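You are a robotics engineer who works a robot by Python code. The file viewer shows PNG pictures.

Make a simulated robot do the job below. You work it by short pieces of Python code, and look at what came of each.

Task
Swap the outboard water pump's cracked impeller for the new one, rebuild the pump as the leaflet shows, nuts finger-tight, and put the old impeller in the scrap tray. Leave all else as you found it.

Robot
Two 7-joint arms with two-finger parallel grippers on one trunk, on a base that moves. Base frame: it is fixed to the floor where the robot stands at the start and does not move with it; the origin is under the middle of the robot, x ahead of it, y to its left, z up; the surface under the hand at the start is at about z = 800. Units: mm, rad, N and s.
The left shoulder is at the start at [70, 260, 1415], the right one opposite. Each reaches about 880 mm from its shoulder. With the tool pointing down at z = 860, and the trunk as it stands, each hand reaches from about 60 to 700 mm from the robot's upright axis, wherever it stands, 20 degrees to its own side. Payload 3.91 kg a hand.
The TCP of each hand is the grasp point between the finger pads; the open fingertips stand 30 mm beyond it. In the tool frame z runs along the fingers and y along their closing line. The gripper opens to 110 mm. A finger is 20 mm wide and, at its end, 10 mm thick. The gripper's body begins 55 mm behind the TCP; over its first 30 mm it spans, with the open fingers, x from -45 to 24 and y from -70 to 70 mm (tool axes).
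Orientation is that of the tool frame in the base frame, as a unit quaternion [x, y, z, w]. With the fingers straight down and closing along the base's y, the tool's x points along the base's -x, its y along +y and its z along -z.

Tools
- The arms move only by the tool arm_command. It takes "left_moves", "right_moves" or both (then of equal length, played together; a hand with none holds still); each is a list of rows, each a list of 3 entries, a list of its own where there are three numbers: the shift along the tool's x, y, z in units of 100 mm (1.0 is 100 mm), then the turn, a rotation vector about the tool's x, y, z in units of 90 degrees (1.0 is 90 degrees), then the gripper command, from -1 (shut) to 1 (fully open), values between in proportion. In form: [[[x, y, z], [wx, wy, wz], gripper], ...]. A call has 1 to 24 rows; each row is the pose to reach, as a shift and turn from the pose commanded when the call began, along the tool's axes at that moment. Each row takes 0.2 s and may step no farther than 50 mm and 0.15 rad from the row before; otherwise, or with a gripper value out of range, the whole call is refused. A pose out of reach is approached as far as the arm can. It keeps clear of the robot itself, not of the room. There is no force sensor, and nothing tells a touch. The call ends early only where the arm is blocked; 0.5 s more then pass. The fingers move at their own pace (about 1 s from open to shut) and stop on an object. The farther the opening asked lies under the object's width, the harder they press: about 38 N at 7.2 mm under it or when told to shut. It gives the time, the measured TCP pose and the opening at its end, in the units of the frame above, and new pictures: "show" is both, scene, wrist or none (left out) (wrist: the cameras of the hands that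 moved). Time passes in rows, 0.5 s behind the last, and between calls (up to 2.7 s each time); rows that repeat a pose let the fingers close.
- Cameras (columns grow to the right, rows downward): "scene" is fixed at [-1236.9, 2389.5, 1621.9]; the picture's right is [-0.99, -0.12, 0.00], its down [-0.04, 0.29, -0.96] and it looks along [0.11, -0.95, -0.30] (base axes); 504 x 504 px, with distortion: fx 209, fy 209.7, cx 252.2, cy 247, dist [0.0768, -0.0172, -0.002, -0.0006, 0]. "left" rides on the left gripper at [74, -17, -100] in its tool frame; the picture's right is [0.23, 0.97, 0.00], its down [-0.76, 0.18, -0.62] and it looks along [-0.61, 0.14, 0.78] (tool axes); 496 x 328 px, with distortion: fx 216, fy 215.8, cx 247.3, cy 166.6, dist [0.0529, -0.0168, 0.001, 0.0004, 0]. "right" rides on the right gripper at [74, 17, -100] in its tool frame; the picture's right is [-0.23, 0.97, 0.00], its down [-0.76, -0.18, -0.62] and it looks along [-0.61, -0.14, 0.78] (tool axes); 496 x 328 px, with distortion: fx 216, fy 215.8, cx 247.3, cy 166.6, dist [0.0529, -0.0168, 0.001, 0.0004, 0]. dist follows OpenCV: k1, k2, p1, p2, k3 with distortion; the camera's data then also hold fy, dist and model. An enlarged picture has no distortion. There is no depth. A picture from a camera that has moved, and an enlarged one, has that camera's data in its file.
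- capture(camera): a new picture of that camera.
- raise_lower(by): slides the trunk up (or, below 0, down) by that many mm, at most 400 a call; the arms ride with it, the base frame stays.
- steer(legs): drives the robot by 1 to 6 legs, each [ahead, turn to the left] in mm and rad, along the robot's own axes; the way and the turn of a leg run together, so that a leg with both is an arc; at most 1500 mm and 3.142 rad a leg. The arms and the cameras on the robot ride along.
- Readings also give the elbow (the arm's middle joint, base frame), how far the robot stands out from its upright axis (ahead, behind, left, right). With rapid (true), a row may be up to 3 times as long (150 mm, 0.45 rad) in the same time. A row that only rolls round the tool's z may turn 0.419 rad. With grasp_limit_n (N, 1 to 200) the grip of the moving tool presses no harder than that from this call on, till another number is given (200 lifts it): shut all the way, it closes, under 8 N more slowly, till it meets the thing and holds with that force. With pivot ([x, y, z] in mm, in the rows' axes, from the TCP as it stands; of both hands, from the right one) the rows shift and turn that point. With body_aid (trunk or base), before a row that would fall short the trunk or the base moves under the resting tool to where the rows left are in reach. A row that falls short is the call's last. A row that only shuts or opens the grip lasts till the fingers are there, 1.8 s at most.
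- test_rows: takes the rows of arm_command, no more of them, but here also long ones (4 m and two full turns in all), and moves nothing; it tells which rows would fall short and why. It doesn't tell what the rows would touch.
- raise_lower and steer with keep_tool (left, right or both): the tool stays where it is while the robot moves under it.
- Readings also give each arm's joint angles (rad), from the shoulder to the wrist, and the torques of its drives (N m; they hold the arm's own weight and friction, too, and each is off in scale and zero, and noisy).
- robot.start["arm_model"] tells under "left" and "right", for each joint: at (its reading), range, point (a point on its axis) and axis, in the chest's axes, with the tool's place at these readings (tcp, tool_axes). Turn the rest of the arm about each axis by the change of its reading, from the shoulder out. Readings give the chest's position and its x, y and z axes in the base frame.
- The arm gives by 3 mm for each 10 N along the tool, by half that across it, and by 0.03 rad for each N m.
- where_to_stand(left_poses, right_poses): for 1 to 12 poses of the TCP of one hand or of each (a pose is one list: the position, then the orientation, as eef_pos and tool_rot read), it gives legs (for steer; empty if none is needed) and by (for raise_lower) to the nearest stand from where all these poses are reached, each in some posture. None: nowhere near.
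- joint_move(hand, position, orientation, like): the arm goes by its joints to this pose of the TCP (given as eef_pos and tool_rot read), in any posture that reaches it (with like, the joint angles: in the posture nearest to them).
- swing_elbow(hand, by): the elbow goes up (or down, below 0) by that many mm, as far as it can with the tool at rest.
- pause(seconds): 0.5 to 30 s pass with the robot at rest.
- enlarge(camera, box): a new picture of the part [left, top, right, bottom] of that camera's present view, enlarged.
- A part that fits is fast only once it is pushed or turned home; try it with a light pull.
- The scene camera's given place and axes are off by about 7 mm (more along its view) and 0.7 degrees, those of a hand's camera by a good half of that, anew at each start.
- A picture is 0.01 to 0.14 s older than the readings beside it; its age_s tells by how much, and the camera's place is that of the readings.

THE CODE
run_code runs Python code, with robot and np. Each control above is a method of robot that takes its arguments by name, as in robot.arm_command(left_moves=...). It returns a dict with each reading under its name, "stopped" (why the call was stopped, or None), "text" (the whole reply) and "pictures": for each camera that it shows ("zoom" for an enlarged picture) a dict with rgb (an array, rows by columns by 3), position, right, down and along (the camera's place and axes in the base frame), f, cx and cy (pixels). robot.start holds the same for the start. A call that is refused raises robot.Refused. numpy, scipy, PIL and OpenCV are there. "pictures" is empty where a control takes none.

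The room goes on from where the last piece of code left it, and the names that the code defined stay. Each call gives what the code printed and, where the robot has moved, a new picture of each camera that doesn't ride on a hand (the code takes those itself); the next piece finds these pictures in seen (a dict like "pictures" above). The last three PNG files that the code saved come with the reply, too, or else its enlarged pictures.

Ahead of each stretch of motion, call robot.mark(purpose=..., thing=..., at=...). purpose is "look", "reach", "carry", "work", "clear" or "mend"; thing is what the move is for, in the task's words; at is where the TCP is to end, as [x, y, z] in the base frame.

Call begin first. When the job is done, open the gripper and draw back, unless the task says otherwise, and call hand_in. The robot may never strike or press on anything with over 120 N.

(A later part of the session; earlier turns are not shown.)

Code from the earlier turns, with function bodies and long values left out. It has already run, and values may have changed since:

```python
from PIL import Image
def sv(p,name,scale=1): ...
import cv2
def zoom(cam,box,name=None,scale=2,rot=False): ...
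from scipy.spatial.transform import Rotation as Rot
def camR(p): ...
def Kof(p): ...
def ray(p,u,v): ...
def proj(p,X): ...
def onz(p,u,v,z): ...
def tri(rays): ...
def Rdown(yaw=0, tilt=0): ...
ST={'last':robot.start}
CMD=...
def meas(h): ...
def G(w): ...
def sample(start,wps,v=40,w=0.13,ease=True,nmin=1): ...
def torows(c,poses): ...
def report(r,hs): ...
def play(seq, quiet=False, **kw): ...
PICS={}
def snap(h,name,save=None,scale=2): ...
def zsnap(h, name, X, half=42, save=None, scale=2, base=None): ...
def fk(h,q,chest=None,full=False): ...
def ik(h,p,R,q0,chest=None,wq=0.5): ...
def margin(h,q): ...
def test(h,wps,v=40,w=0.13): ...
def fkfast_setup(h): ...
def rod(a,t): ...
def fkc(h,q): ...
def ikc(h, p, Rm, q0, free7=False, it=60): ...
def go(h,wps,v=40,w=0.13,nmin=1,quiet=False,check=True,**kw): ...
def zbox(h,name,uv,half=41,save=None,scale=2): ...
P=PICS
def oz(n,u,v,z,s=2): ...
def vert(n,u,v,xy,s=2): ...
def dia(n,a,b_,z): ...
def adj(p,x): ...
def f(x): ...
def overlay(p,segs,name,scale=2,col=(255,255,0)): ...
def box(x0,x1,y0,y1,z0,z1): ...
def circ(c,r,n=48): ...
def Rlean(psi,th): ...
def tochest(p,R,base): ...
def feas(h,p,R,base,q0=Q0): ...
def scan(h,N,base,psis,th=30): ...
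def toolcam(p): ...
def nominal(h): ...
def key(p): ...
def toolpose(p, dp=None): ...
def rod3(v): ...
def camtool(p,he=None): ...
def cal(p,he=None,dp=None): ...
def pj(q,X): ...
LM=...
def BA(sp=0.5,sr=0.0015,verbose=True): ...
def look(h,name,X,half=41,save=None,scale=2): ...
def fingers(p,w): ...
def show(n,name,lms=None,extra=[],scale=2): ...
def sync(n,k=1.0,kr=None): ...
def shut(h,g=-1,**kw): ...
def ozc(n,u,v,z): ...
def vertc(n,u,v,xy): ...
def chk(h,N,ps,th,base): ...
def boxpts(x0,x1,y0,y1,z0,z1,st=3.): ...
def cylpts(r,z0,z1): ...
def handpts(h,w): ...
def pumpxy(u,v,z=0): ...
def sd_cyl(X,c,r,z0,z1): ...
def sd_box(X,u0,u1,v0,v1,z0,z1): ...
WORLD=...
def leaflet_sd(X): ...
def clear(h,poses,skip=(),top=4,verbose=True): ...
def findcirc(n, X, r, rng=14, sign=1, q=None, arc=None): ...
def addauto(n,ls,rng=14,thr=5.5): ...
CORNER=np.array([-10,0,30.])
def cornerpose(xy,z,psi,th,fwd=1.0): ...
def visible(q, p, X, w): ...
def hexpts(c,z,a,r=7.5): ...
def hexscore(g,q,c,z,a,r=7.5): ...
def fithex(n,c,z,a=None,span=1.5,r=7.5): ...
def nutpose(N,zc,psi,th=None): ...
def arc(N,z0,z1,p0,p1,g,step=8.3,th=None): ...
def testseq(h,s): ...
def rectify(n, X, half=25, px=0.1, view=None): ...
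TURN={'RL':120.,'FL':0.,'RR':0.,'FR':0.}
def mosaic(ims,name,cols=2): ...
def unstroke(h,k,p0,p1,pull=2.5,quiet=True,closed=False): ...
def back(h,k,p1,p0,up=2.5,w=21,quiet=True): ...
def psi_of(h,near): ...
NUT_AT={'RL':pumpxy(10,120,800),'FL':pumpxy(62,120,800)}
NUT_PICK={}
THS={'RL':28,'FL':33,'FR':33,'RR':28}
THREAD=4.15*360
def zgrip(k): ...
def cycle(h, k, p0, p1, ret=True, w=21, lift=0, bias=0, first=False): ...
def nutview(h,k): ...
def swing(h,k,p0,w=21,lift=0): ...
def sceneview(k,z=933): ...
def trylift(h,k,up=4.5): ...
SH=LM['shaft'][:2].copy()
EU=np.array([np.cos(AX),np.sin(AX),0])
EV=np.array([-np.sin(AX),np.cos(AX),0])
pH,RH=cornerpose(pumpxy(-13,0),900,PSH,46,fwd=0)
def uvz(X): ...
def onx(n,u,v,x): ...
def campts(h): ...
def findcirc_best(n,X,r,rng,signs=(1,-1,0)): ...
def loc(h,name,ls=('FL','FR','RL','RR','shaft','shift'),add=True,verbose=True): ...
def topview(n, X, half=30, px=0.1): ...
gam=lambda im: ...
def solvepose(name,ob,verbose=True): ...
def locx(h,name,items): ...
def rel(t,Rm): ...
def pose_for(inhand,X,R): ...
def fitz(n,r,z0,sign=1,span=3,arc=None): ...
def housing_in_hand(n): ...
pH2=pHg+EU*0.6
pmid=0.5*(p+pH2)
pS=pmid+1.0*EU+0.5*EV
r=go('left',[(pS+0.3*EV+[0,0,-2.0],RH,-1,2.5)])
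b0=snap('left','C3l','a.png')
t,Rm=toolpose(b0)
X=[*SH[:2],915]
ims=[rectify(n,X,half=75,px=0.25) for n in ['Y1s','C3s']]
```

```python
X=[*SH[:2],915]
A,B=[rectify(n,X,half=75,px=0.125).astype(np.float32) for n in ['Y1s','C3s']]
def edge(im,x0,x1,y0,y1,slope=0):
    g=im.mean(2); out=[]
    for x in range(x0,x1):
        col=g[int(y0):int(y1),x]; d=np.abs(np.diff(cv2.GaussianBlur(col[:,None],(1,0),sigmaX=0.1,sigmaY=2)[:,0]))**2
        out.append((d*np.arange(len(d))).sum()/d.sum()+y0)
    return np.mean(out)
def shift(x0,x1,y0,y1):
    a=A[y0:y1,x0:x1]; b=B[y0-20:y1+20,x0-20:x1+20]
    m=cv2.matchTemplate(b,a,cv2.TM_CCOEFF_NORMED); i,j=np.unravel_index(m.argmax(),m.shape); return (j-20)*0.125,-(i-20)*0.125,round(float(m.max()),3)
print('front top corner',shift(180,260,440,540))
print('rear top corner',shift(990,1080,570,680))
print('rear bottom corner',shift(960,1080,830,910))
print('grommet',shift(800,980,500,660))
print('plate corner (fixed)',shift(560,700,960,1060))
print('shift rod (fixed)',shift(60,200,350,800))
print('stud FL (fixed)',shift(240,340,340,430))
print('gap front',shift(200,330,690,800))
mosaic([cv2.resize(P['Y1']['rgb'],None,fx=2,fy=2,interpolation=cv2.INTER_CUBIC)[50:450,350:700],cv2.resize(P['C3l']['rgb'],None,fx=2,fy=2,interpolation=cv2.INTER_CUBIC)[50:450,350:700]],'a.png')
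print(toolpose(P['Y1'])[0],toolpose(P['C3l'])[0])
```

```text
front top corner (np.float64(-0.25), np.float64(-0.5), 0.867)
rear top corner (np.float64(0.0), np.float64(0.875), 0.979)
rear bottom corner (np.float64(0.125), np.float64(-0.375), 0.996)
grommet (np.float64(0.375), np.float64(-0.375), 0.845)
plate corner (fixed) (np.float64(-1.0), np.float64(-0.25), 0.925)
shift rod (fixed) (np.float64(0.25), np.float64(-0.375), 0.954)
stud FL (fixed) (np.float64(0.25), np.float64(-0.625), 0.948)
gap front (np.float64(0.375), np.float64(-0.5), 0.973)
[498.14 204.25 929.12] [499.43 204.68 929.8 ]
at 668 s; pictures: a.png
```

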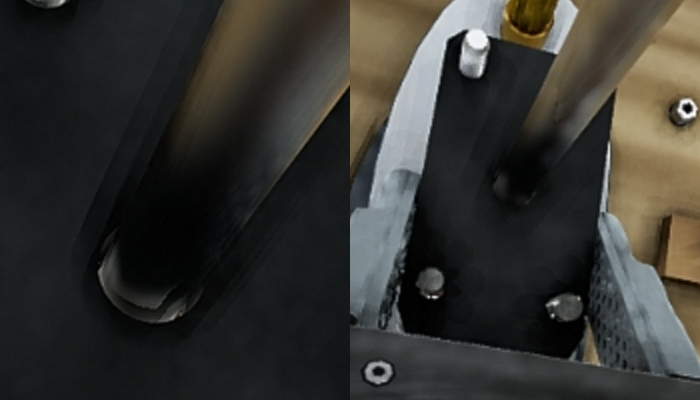

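```python
print(list(PICS.keys()))
import os
print(sorted(os.listdir('.'))[:100])
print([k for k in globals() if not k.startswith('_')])
```

```text
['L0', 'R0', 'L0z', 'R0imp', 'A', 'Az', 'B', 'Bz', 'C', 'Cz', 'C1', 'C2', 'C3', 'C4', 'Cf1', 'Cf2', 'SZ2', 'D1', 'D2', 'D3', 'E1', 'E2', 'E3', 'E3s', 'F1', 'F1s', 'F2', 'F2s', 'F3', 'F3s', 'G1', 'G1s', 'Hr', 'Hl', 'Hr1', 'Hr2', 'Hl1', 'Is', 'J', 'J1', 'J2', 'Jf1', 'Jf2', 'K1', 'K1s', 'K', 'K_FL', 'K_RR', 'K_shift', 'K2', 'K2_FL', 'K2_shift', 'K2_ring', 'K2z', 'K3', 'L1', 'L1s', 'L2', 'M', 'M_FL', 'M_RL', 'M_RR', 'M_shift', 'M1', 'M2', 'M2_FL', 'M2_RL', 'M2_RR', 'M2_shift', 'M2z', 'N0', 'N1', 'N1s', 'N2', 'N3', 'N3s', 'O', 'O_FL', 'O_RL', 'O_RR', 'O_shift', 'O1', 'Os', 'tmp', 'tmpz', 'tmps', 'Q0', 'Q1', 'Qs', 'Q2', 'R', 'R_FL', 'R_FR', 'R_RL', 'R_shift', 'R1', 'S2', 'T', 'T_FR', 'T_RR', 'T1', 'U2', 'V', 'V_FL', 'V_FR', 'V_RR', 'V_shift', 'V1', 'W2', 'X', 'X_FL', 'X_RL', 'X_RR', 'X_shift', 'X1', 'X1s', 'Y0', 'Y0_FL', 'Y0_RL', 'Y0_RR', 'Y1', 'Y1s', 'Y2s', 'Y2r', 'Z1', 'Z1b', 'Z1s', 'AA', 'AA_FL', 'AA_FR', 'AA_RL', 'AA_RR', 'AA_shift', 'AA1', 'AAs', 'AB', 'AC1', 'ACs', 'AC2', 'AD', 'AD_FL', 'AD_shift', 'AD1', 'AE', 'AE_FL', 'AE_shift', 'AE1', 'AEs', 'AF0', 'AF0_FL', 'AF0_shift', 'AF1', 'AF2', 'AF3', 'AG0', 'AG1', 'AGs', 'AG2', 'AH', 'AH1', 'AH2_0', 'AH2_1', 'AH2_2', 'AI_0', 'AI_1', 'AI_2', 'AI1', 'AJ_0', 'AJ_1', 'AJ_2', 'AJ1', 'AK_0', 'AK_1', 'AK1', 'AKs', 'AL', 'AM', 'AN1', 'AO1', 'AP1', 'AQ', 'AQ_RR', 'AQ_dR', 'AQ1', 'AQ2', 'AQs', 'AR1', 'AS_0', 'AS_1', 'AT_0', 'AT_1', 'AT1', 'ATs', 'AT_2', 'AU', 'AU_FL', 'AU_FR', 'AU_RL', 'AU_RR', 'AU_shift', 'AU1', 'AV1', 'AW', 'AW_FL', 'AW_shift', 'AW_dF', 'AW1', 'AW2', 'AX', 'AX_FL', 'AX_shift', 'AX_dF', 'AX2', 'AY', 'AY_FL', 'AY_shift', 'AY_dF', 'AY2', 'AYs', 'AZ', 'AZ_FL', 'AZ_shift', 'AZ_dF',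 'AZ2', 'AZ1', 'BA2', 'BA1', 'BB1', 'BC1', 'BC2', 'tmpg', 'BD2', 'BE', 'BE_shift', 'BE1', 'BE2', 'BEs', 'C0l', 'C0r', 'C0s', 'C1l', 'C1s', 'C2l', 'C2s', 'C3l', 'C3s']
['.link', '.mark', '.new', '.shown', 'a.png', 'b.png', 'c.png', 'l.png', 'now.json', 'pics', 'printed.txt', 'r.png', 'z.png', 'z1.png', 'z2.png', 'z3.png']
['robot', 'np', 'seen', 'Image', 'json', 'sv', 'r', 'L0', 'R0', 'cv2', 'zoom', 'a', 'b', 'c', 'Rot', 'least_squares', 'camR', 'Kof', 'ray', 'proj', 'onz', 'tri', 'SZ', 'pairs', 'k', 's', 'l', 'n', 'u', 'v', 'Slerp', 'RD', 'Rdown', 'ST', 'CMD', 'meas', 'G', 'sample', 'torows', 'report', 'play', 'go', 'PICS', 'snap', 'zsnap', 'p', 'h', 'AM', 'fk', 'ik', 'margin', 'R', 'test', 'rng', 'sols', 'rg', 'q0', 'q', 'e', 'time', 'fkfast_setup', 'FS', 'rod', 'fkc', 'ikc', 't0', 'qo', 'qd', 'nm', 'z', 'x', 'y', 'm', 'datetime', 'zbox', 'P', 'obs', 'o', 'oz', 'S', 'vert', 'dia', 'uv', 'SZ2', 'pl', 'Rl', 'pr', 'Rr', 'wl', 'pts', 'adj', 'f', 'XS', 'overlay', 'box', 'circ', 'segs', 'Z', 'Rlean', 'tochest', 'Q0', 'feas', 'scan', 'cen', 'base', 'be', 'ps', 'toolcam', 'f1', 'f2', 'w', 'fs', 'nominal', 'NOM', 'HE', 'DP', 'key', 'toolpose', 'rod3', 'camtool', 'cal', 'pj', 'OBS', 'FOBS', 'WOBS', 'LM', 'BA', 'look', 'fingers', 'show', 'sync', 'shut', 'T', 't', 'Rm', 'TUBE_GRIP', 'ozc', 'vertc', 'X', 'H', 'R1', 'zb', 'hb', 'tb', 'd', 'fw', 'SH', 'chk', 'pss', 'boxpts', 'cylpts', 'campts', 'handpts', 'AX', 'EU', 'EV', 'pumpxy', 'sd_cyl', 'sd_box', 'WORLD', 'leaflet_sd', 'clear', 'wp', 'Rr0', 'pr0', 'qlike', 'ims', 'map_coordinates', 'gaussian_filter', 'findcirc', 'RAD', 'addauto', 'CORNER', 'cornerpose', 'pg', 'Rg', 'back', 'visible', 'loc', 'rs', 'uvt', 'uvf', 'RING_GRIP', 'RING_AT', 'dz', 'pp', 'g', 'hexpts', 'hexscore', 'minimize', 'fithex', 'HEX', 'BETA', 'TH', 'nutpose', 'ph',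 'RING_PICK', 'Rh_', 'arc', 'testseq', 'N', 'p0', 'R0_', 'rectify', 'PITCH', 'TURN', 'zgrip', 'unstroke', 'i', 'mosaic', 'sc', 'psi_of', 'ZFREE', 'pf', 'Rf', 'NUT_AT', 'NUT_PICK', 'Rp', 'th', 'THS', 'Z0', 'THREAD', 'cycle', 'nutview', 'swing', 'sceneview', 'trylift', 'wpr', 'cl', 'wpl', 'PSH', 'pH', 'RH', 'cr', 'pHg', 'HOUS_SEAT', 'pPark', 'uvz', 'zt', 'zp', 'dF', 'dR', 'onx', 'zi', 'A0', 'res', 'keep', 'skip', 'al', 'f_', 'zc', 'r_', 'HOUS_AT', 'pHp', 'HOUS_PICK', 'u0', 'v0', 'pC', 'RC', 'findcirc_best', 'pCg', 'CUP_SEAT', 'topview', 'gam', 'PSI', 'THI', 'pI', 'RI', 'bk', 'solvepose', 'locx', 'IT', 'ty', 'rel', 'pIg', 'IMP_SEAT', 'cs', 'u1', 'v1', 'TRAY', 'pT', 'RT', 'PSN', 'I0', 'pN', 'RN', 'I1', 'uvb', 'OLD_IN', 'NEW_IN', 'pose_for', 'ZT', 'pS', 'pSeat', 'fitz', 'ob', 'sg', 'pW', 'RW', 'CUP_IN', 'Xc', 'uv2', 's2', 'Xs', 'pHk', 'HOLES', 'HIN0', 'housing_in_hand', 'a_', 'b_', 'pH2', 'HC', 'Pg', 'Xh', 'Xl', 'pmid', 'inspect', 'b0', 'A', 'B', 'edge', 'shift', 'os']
at 668 s; pictures: none, as the robot has not moved
```

```python
q=cal('C3s'); 
b0=robot.capture(camera='scene')['pictures']['scene']; b0['hand']='scene'
print(proj(cal(b0),np.array([*SH[:2],930])))
zbox('scene','leafs',[92,247],27,'a.png',2)
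print([ (k,P[k]['hand'],P[k]['rgb'].shape,round(P[k]['f'])) for k in ['L0','R0','L0z','R0imp','A','Az','B','Bz','C','Cz','C1','C2','C3','C4','SZ2']])
print(os.listdir('pics')[:20], len(os.listdir('pics')))
```

```text
[[126.   244.14]]
[('L0', 'left', (328, 496, 3), 216), ('R0', 'right', (328, 496, 3), 216), ('L0z', 'left', (324, 496, 3), 481), ('R0imp', 'right', (324, 496, 3), 1301), ('A', 'right', (328, 496, 3), 216), ('Az', 'right', (324, 496, 3), 682), ('B', 'left', (328, 496, 3), 216), ('Bz', 'left', (324, 496, 3), 856), ('C', 'left', (328, 496, 3), 216), ('Cz', 'left', (324, 496, 3), 858), ('C1', 'left', (324, 496, 3), 1290), ('C2', 'left', (324, 496, 3), 1274), ('C3', 'left', (324, 496, 3), 892), ('C4', 'left', (324, 496, 3), 486), ('SZ2', 'scene', (504, 504, 3), 2570)]
['011_zoom.png', '106_zoom.png', '001_scene.png', '408_zoom.png', '122_zoom.png', '786_zoom.png', '272_zoom.png', '681_zoom.json', '298_zoom.json', '831_zoom.json', '312_left.png', '404_zoom.png', '088_left.png', '693_zoom.png', '627_left.png', '090_scene.png', '252_zoom.png', '196_zoom.json', '050_zoom.json', '842_zoom.json'] 1222
at 668 s; pictures: a.png
```

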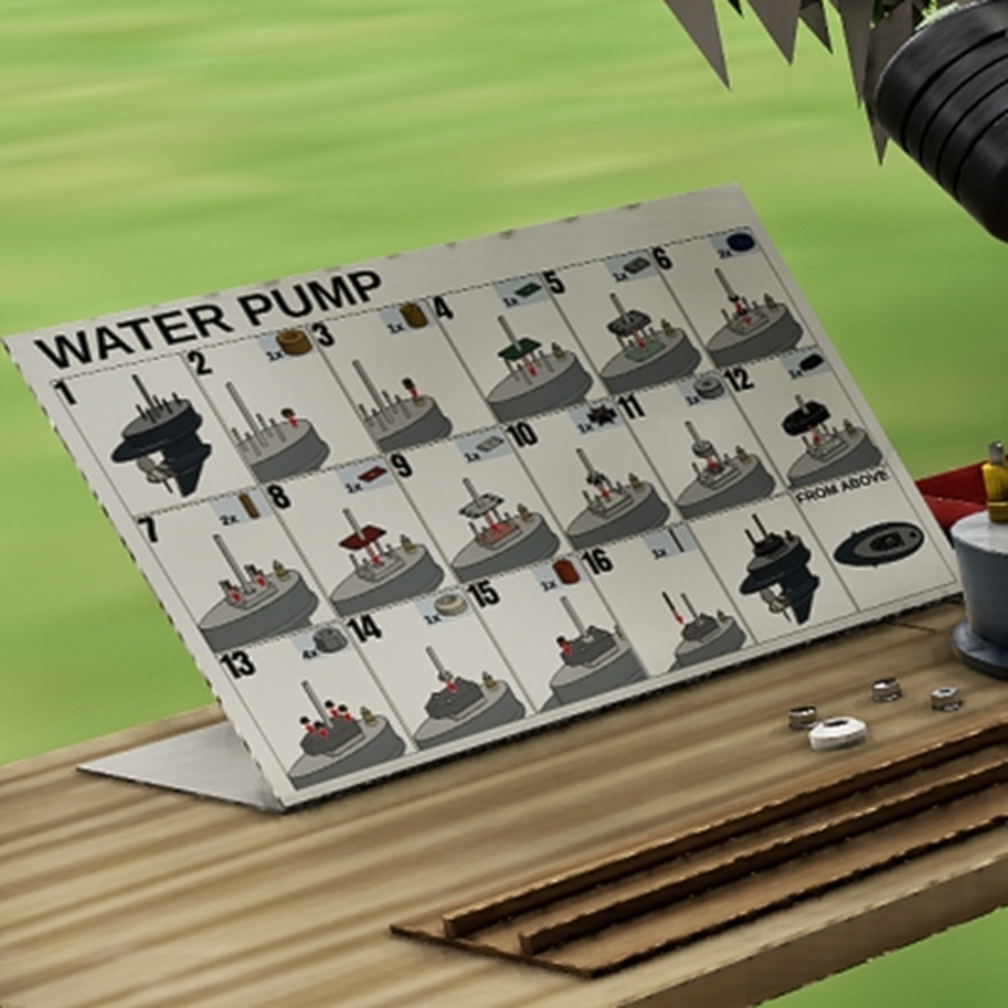

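```python
WORLD['housing']=('b',-82,47,-30,30,890,925.2); WORLD['grom']=('c',LM['tube'][:2],9,900,939.5)
for k in ['cup','imp','dF','dR']: WORLD.pop(k,None)
for k in ['FL','FR','RL','RR']: WORLD['on'+k]=('c',LM[k][:2],8.5,925,935)
STR={'RL':('left',195,75),'FL':('left',114,54),'RR':('left',166,106),'FR':('right',-70,-130)}
for k,(h,p0,p1) in STR.items():
    for z in (928.1,933.1):
        s=[(*nutpose(LM[k],z,p,THS[k]),G(21)) for p in np.linspace(p0,p1,13)]
        print(k,z,end=' '); clear(h,s,skip=(k,'on'+k,'housing'))
for k in ['FL','FR','RL','RR']: WORLD.pop('on'+k)
# retreat path
p0=pS+[0,0,1.0]
pk,Rk,psk=NUT_PICK['RL']
ax=RH.apply([0,0,1.])
wp1=[(p0-30*ax+[0,0,12],RH,G(76)),(p0-42*ax+[0,0,36]+12*EV,RH,G(70)),(np.array([500,275,985.]),Rlean(150,36),G(40)),(pk+[-12,10,75],Rk,G(22)),(pk-22*Rk.apply([0,0,1.]),Rk,G(22))]
s=sample([p0,RH,G(76)],wp1,v=15)
clear('left',s,top=8)
for i in range(0,len(s),2): print(i,s[i][0],end=' '); clear('left',s[i:i+1],top=3)
```

```text
RL 928.1 clear left [('grom', (-0.3, 'tip', 12)), ('onRR', (6.5, 'tip', 7)), ('shaft', (9.4, 'tip', 11)), ('RR', (10.8, 'tip', 7))]
RL 933.1 clear left [('grom', (2.0, 'tip', 11)), ('shaft', (9.4, 'tip', 11)), ('onRR', (9.5, 'tip', 6)), ('RR', (11.4, 'tip', 7))]
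FL 928.1 clear left [('shaft', (7.3, 'body', 0)), ('onFR', (9.9, 'tip', 0)), ('FR', (13.8, 'tip', 0)), ('shift', (30.7, 'tip', 5))]
FL 933.1 clear left [('shaft', (7.3, 'body', 0)), ('onFR', (12.8, 'tip', 0)), ('FR', (14.8, 'tip', 0)), ('shift', (32.1, 'tip', 12))]
RR 928.1 clear left [('grom', (7.0, 'tip', 0)), ('onRL', (7.9, 'tip', 5)), ('shaft', (9.9, 'tip', 6)), ('RL', (10.7, 'tip', 6))]
RR 933.1 clear left [('grom', (9.8, 'tip', 0)), ('onRL', (9.8, 'tip', 3)), ('shaft', (9.9, 'tip', 6)), ('RL', (12.8, 'tip', 5))]
FR 928.1 clear right [('shaft', (9.8, 'tip', 6)), ('onFL', (11.1, 'tip', 0)), ('FL', (15.1, 'tip', 0)), ('shift', (30.1, 'tip', 2))]
FR 933.1 clear right [('shaft', (9.8, 'tip', 6)), ('onFL', (13.7, 'tip', 0)), ('FL', (16.0, 'tip', 0)), ('shift', (31.3, 'tip', 2))]
clear left [('housing', (7.8, 'tip', 1)), ('RR', (11.5, 'tip', 3)), ('RL', (14.1, 'tip', 0)), ('nRL', (15.4, 'tip', 20)), ('base', (15.4, 'tip', 0)), ('shaft', (21.2, 'tip', 6)), ('grom', (21.5, 'body', 0)), ('table', (22.7, 'tip', 20))]
0 [496.47 204.79 935.65] clear left [('housing', (7.8, 'tip', 0)), ('RL', (14.1, 'tip', 0)), ('RR', (14.5, 'finger', 0))]
2 [480.92 208.94 960.14] clear left [('housing', (10.4, 'tip', 0)), ('RL', (14.1, 'tip', 0)), ('RR', (14.5, 'tip', 0))]
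4 [475.58 219.67 986.58] clear left [('RR', (20.3, 'tip', 0)), ('RL', (29.0, 'tip', 0)), ('shaft', (30.9, 'tip', 0))]
6 [483.2  241.14 991.34] clear left [('shaft', (21.2, 'tip', 0)), ('RR', (25.2, 'tip', 0)), ('grom', (26.1, 'tip', 0))]
8 [496.04 267.02 986.49] clear left [('RL', (18.8, 'tip', 0)), ('grom', (29.1, 'tip', 0)), ('shaft', (29.7, 'tip', 0))]
10 [509.64 284.97 970.23] clear left [('housing', (25.5, 'tip', 0)), ('RL', (26.0, 'tip', 0)), ('shaft', (45.0, 'tip', 0))]
12 [523.59 299.38 948.87] clear left [('housing', (35.1, 'tip', 0)), ('RL', (44.1, 'tip', 0)), ('case', (47.2, 'tip', 0))]
14 [537.53 313.79 927.51] clear left [('case', (46.7, 'tip', 0)), ('housing', (54.3, 'tip', 0)), ('base', (56.4, 'tip', 0))]
16 [549.68 325.74 904.94] clear left [('case', (52.8, 'tip', 0)), ('RL', (57.7, 'body', 0)), ('housing', (59.0, 'body', 0))]
18 [552.15 324.32 875.78] clear left [('nRL', (36.0, 'tip', 0)), ('rails', (39.2, 'tip', 0)), ('ring', (42.6, 'tip', 0))]
20 [553.99 323.26 853.91] clear left [('nRL', (15.4, 'tip', 0)), ('table', (22.7, 'tip', 0)), ('rails', (28.7, 'tip', 0))]
at 668 s; pictures: none, as the robot has not moved
```

```python
robot.mark(purpose='work',thing='pump housing',at=[float(x) for x in pS])
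r=go('left',[(pS+0.3*EV+[0,0,-6.5],RH,-1,2.5)]); print(r['left_joint torques'])
b0=snap('left','C4l'); t,Rm=toolpose(b0); print('pressed tool',t)
look('scene','C4s',[*SH[:2],930],20)
if t[2]<931:
    p0=pS+0.3*EV-0.5*EU+[0,0,0.8]
    robot.mark(purpose='clear',thing='pump housing',at=[float(x) for x in wp1[1][0]])
    r=play({'left':[(p0+[0,0,-3],RH,-1),(p0,RH,-1),(p0,RH,G(76))]})
    if not r['stopped']:
        robot.mark(purpose='reach',thing='nut',at=[float(x) for x in pk])
        wp1=[(p0-30*ax+[0,0,12],RH,G(76),16),(p0-42*ax+[0,0,36]+12*EV,RH,G(70),24),(np.array([500,275,987.]),Rlean(150,36),G(40),32),(pk+[-12,10,75],Rk,G(22),36),(pk-22*Rk.apply([0,0,1.]),Rk,G(22),16)]
        r=go('left',wp1)
        look('left','D0',[*NUT_AT['RL'][:2],809.6],41)
        o=fithex('D0',NUT_AT['RL'],809.6,span=3); print(o, toolpose(P['D0'])[0]-CMD['left'][0])
        show('D0','a.png',lms=[],extra=[hexpts(o[2],809.6,o[1])])
        look('scene','D0s',[*SH[:2],930],20,'c.png')
```

```text
left t 668.6 pos [499.9 204.3 930.1] err [-0.53  0.26  8.07] roterr(deg,world) [-0.11 -0.19  0.46] w 57.8 q [0.941, 0.548, -1.981, 1.854, 0.234, -0.944, -1.78]
[8.47, 0.12, 0.6, 1.12, -0.81, 0.01, 0.01]
pressed tool [498.66 204.84 929.83]
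left t 669.7 pos [500.5 204.2 930.2] err [0.55 0.04 0.87] roterr(deg,world) [-0.16 -0.13  0.32] w 75.8 q [0.942, 0.55, -1.979, 1.861, 0.236, -0.949, -1.784]
left t 673.0 pos [553.6 323.9 855.2] err [-0.39  0.64  1.29] roterr(deg,world) [0.12 0.3  0.29] w 21.8 q [1.127, 0.529, -2.037, 1.286, -0.335, -0.063, -1.855]
(np.float64(6.487330884499774), np.float64(45.87457303830164), array([567.67, 309.51, 809.6 ])) [-0.46  0.84  0.55]
at 673 s; pictures: scene, a.png, c.png
```

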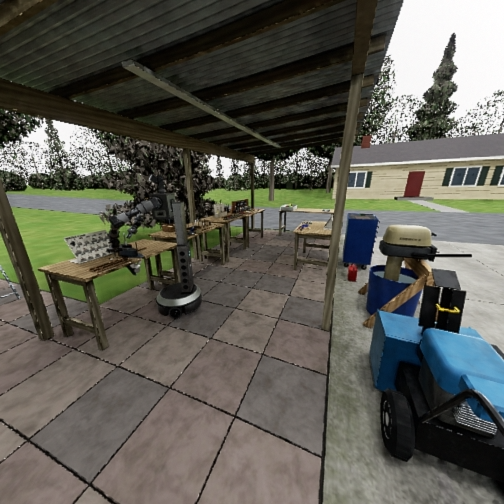

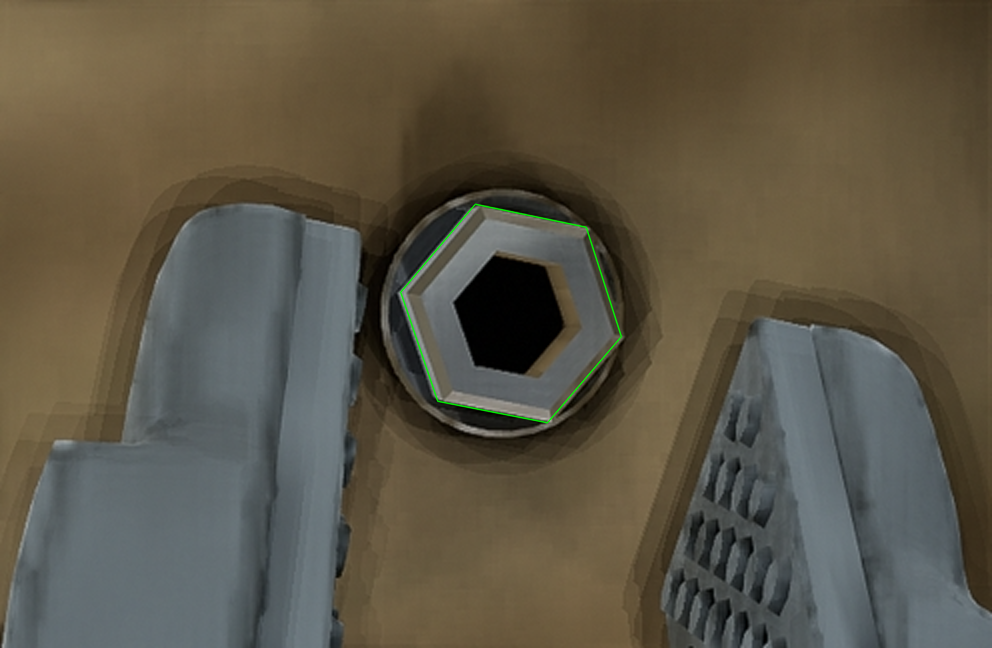

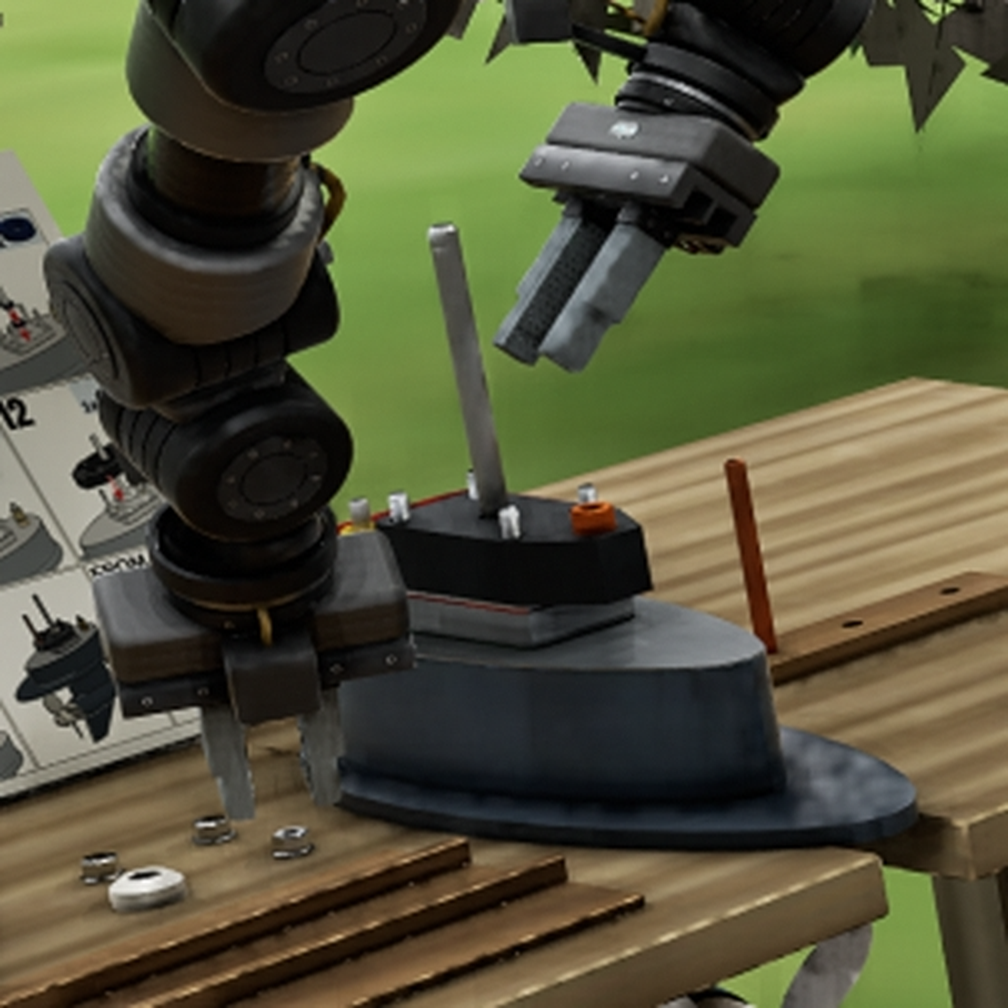

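```python
def picknut(h,k,N,psi,th,zc=803.0):
    p,R=nutpose(N,zc,psi,th)
    robot.mark(purpose='reach',thing='nut',at=[float(x) for x in p])
    r=go(h,[(p+[0,0,6],R,G(22),10),(p,R,G(22),3)],quiet=True)
    if r['stopped']: return
    r=shut(h)
    look(h,'tmpz',[*N[:2],809.6],41); o=fithex('tmpz',N,809.6,span=2.4); t,Rm=toolpose(P['tmpz'])
    print('hex',o,'tool err',t-CMD[h][0],'corner z',(t+Rm@CORNER)[2])
    show('tmpz','a.png',lms=[],extra=[hexpts(o[2],809.6,o[1])])
    return Rm.T@(o[2]-t), Rm.T@np.array([0,0,1.])
NIN,NUP=picknut('left','RL',o[2],135.9,28); print(NIN,NUP); P['D1']=P['tmpz']
# plan the way to the stud
for ps in (195,200,203):
    p,R=nutpose(LM['RL'],933,ps,28); print(ps,testseq('left',sample(CMD['left'],[(p+[0,0,30],R,-1),(p,R,-1)]))[:300])
```

```text
left t 675.0 pos [562.1 315.4 833.6] err [ 0.21  0.28 -0.58] roterr(deg,world) [0.18 0.36 0.29] w 12.0 q [1.086, 0.473, -2.03, 1.189, -0.319, -0.042, -1.852]
hex (np.float64(4.684134269165686), np.float64(45.328453634291), array([567.67, 309.68, 809.6 ])) tool err [-0.68  0.24 -0.51] corner z 802.470500873072
[-3.63 -0.41 25.3 ] [ 0.47  0.   -0.88]
195 every row is in reach
200 every row is in reach
203 every row is in reach
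at 675 s; pictures: scene, a.png
```

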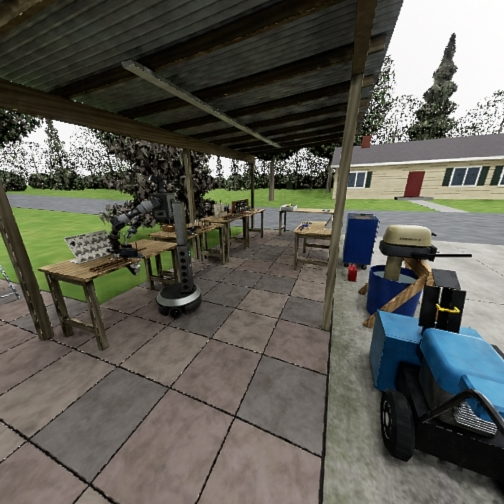

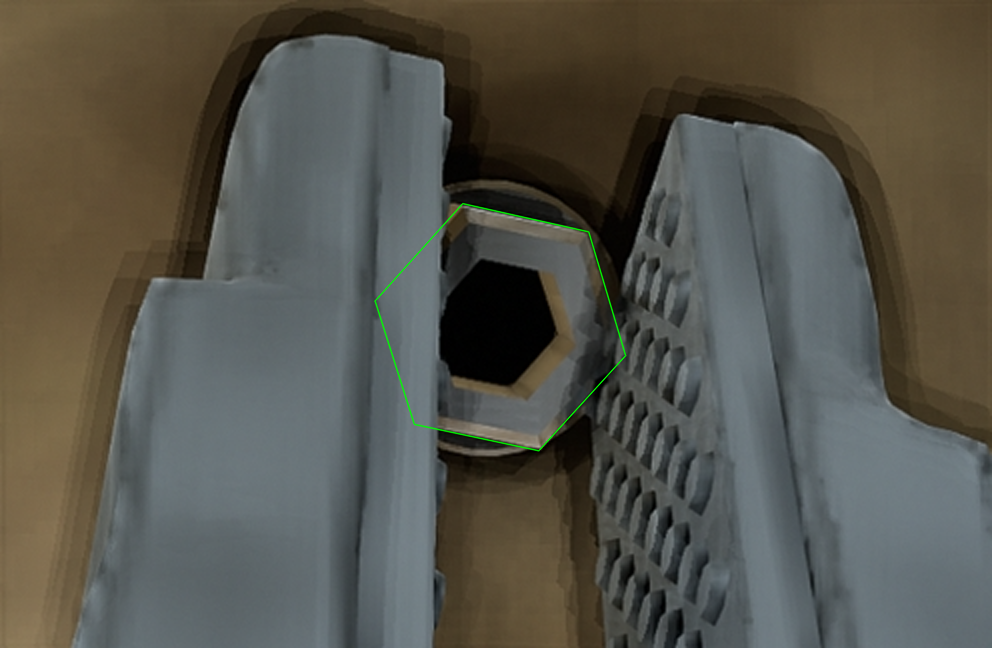

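```python
WORLD.pop('nRL',None); ST['held_left']=12
k='RL'; PS0=200; Rn=Rlean(PS0,28); ZTOP=938.7
pn=pose_for(NIN,[*LM[k][:2],ZTOP+3+9.6],Rn)
c0=CMD['left']
wp=[(c0[0]+[0,0,25],c0[1],-1,20),(np.array([535,300,955.]),Rlean(165,28),-1,40),(pn+[0,22,20],Rlean(192,28),-1,25),(pn+[0,0,7],Rn,-1,10),(pn,Rn,-1,3)]
s=sample(c0,wp,v=10); m=clear('left',s[3:],top=6)
print(pn)
if m>2:
    robot.mark(purpose='carry',thing='nut',at=[float(x) for x in pn])
    r=go('left',wp)
    t,Rm=loc('left','D2',ls=('FL','RR','shift'))
    look('left','D2z',[*LM[k][:2],ZTOP+8],41)
    X=t+Rm@NIN; o=fithex('D2z',X,X[2],span=1.2); print(o,Rm.T@(o[2]-t),o[2]-LM[k])
    show('D2z','a.png',lms=[],extra=[hexpts(o[2],X[2],o[1]),circ(LM[k],3.0)])
    sv_=sceneview(k,940); Image.fromarray(cv2.resize(sv_,None,fx=2,fy=2)).save('c.png')
```

```text
clear left [('RL', (6.1, 'tip', 11)), ('shaft', (14.3, 'tip', 9)), ('housing', (19.0, 'tip', 11)), ('RR', (21.8, 'tip', 11)), ('grom', (22.0, 'tip', 11)), ('case', (44.4, 'tip', 0))]
[487.99 222.39 975.34]
left t 678.4 pos [488.5 221.5 975.5] err [ 0.51 -0.89  0.16] roterr(deg,world) [0.02 0.13 0.32] w 12.0 q [1.365, 0.164, -2.065, 1.887, -1.297, -0.819, 0.356]
loc D2 ['FL', 'shift'] res [-0.3  -0.66  0.55  0.6 ] corr [ 0.29 -0.1   0.24] vs cmd [-0.1  -1.1   0.48] [0.03 0.08 0.11]
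(np.float64(4.335391093306128), np.float64(50.32227908867963), array([495.88, 224.13, 951.77])) [-3.78  0.1  25.22] [-0.12 -1.61 13.08]
at 678 s; pictures: scene, a.png, c.png
```

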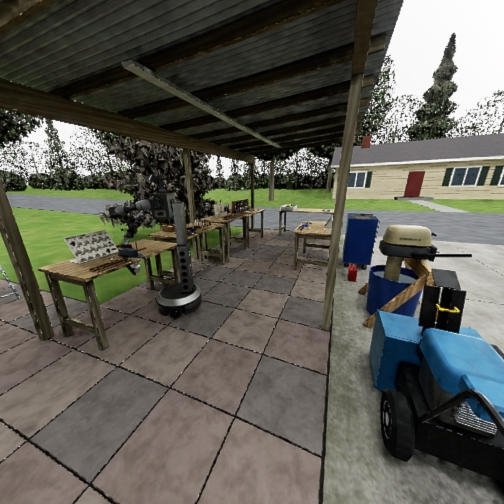

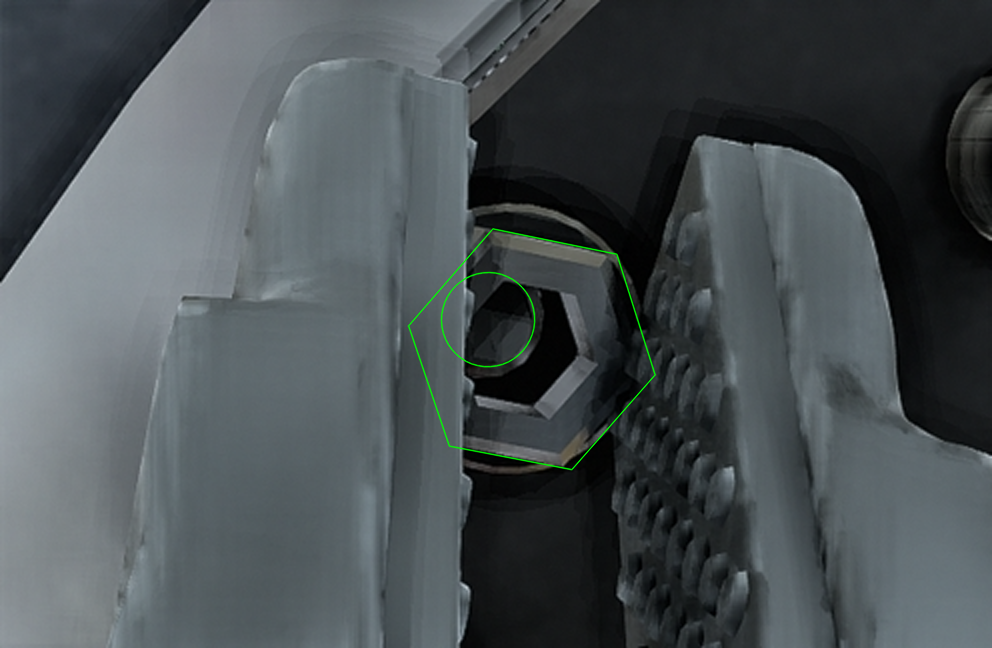

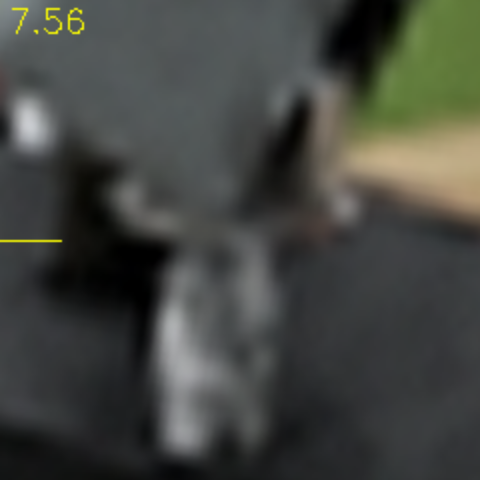

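```python
def nutalign(h,k,name,ls,NIN):
    t,Rm=loc(h,name,ls=ls)
    look(h,name+'z',[*LM[k][:2],ZTOP+8],41)
    X=t+Rm@NIN; o=fithex(name+'z',X,X[2],span=1.2); print('in hand',Rm.T@(o[2]-t),'hex',round(o[1],1),'s',round(o[0],1),'nut-stud',(o[2]-LM[k])[:2],'bottom over stud top',o[2][2]-9.6-ZTOP,'tq',ST['last'][h+'_joint torques'][:3])
    show(name+'z','a.png',lms=[],extra=[hexpts(o[2],X[2],o[1]),circ(LM[k],3.0)])
    return np.r_[(o[2]-LM[k])[:2],0],o
NIN=np.array([-3.7,-0.1,25.25])
pn1=pn+[0.1,1.3,-2.2]
r=go('left',[(pn1,Rn,-1,1.0)])
e_,o=nutalign('left',k,'D3',('FL','RR','shift'),NIN)
```

```text
left t 679.4 pos [488.3 224.3 974.4] err [0.21 0.61 1.26] roterr(deg,world) [-0.01  0.27  0.3 ] w 12.0 q [1.405, 0.143, -2.135, 1.894, -1.234, -0.798, 0.37]
loc D3 ['FL', 'shift'] res [ 0.45 -0.31  0.37  0.39] corr [ 0.56 -1.01  0.52] vs cmd [-0.3  -0.25  1.28] [-0.04  0.17  0.07]
in hand [-3.79  0.04 25.2 ] hex 49.5 s 4.2 nut-stud [-0.3   0.56] bottom over stud top 2.065857178682336 tq [18.67, -1.42, 6.16]
at 679 s; pictures: scene, a.png
```

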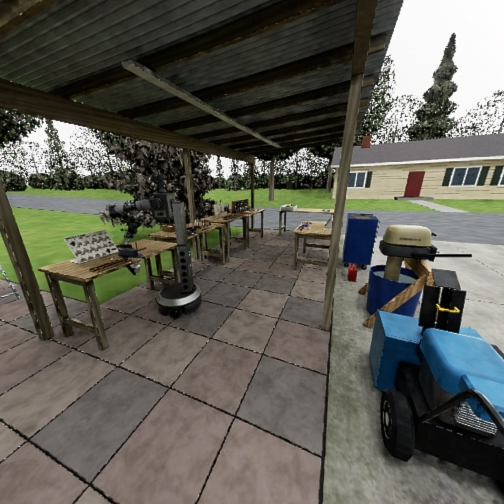

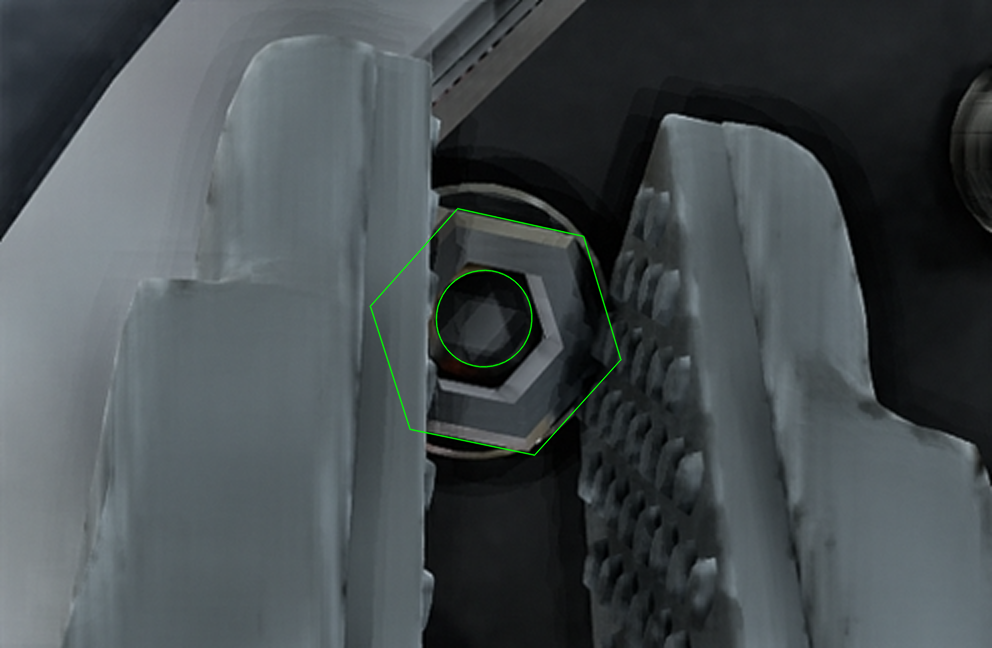

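```python
pn2=pn1+[0.2,-0.3,-4.6]
r=go('left',[(pn2,Rn,-1,1.2)])
e_,o=nutalign('left',k,'D4',('FL','RR','shift'),NIN)
```

```text
left t 680.6 pos [489.3 222.1 969. ] err [ 1.01 -1.29  0.46] roterr(deg,world) [-0.01  0.27  0.3 ] w 12.0 q [1.393, 0.141, -2.136, 1.874, -1.22, -0.803, 0.351]
loc D4 ['FL', 'shift'] res [-0.33 -0.55  0.68  0.47] corr [ 0.4  -0.17  0.38] vs cmd [ 0.16 -0.97  0.27] [0.06 0.2  0.09]
in hand [-3.8  -0.65 25.2 ] hex 52.1 s 4.3 nut-stud [0.1  0.23] bottom over stud top -3.542008567170228 tq [18.83, -1.3, 6.06]
at 681 s; pictures: scene, a.png
```

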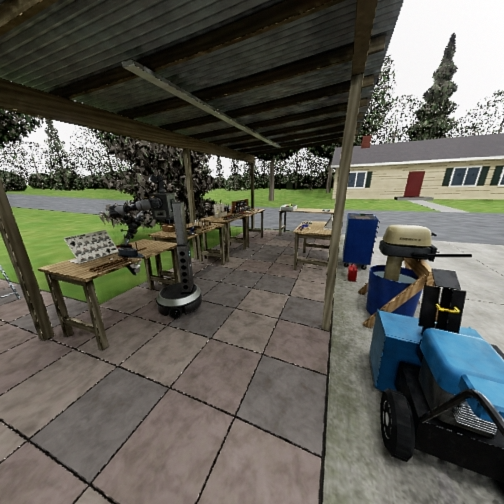

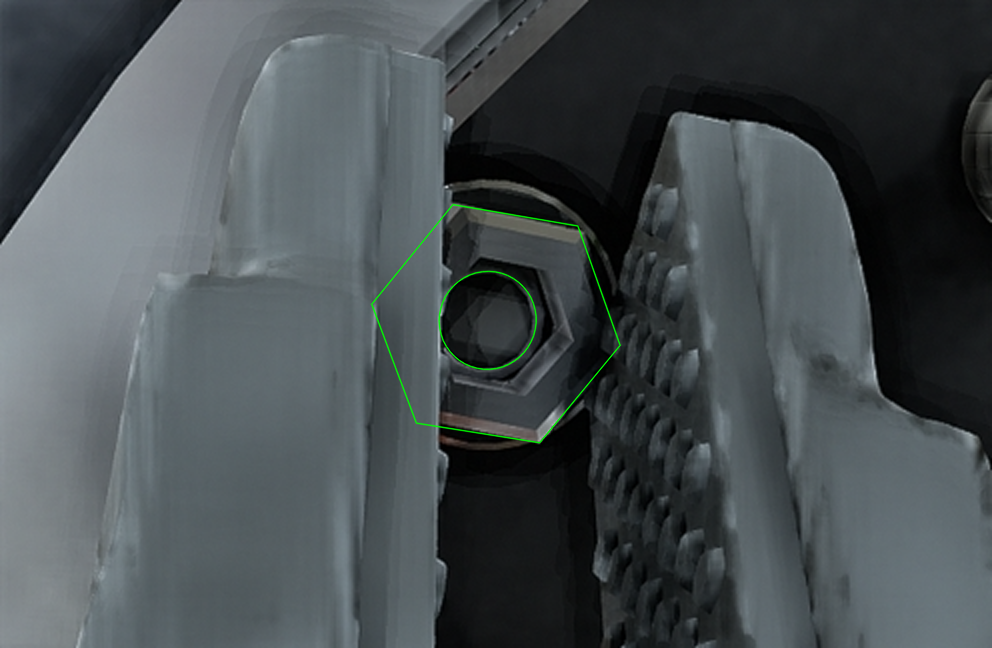

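```python
TURN['RL']=THREAD
p_,R_=nutpose(LM[k],zgrip(k)-1.3,200,28); print(p_-CMD['left'][0])
clear('left',[(*nutpose(LM[k],928.1,80,28),G(20))],skip=('RL','housing'))
robot.mark(purpose='work',thing='nut',at=[float(x) for x in p_])
r=go('left',[(p_,R_,-1,1.8)]); print(r['left_joint torques'])
ims=[nutview('left',k)]; sv=[sceneview(k)]
r=cycle('left',k,200,80,ret=False,bias=-1.3,first=True); print(r['stopped'],r['left_joint torques'])
ims.append(nutview('left',k)); sv.append(sceneview(k))
mosaic(ims,'a.png'); mosaic(sv,'c.png')
```

```text
[ 0.14 -0.4  -5.37]
clear left [('grom', (0.6, 'tip', 0)), ('shaft', (9.7, 'tip', 0)), ('RR', (22.0, 'tip', 0)), ('base', (33.1, 'tip', 0))]
left t 681.6 pos [488.2 224.  965.7] err [-0.23  1.01  2.53] roterr(deg,world) [0.04 0.02 0.31] w 12.0 q [1.386, 0.143, -2.138, 1.869, -1.213, -0.81, 0.342]
[15.16, -2.62, 4.42, 2.28, 0.26, 0.2, 0.04]
RL turns 4.15 t 681.6 hex 49.7 s 4.5 nut in tool [-4.72 -0.16 26.87] w 12.0 err [-0.99  0.22  2.75]
None [18.43, -1.12, 4.3, -0.16, 0.18, -0.34, -0.09]
RL turns 3.82 t 684.8 hex 50.6 s 4.4 nut in tool [-5.28  0.92 27.46] w 12.0 err [-0.54  0.87  3.49]
at 685 s; pictures: scene, a.png, c.png
```

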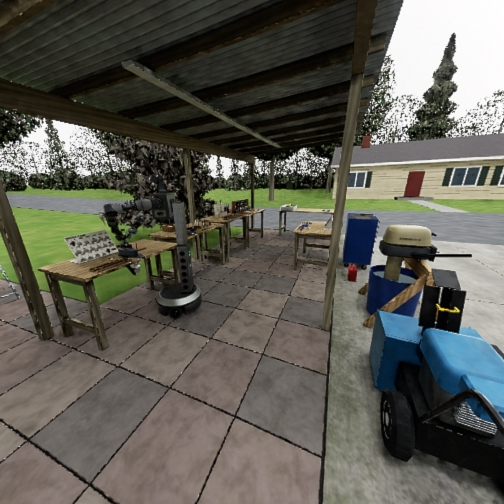

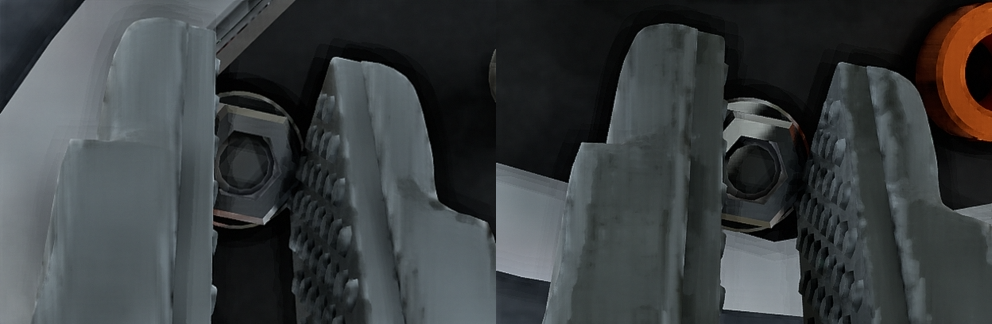

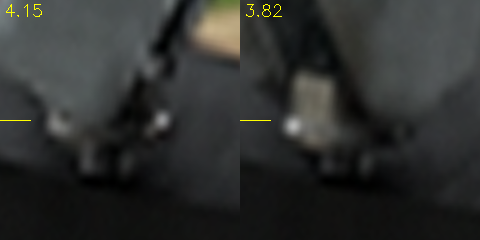

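```python
snap('right','D5r','a.png')
look('right','D5rz',[*LM['RL'][:2],935],41)
N=LM['RL']
show('D5rz','b.png',lms=['RL','RR'],extra=[circ([*N[:2],925.2],3.75),circ([*N[:2],930.2],8.5),hexpts(N,939.8,50.6)])
look('scene','tmps',[*N[:2],933],14); Image.fromarray(cv2.resize(rectify('tmps',[*N[:2],933],half=25),(900,900),interpolation=cv2.INTER_CUBIC)).save('c.png')
```

```text
D5rz RL 461 302
at 685 s; pictures: a.png, b.png, c.png
```

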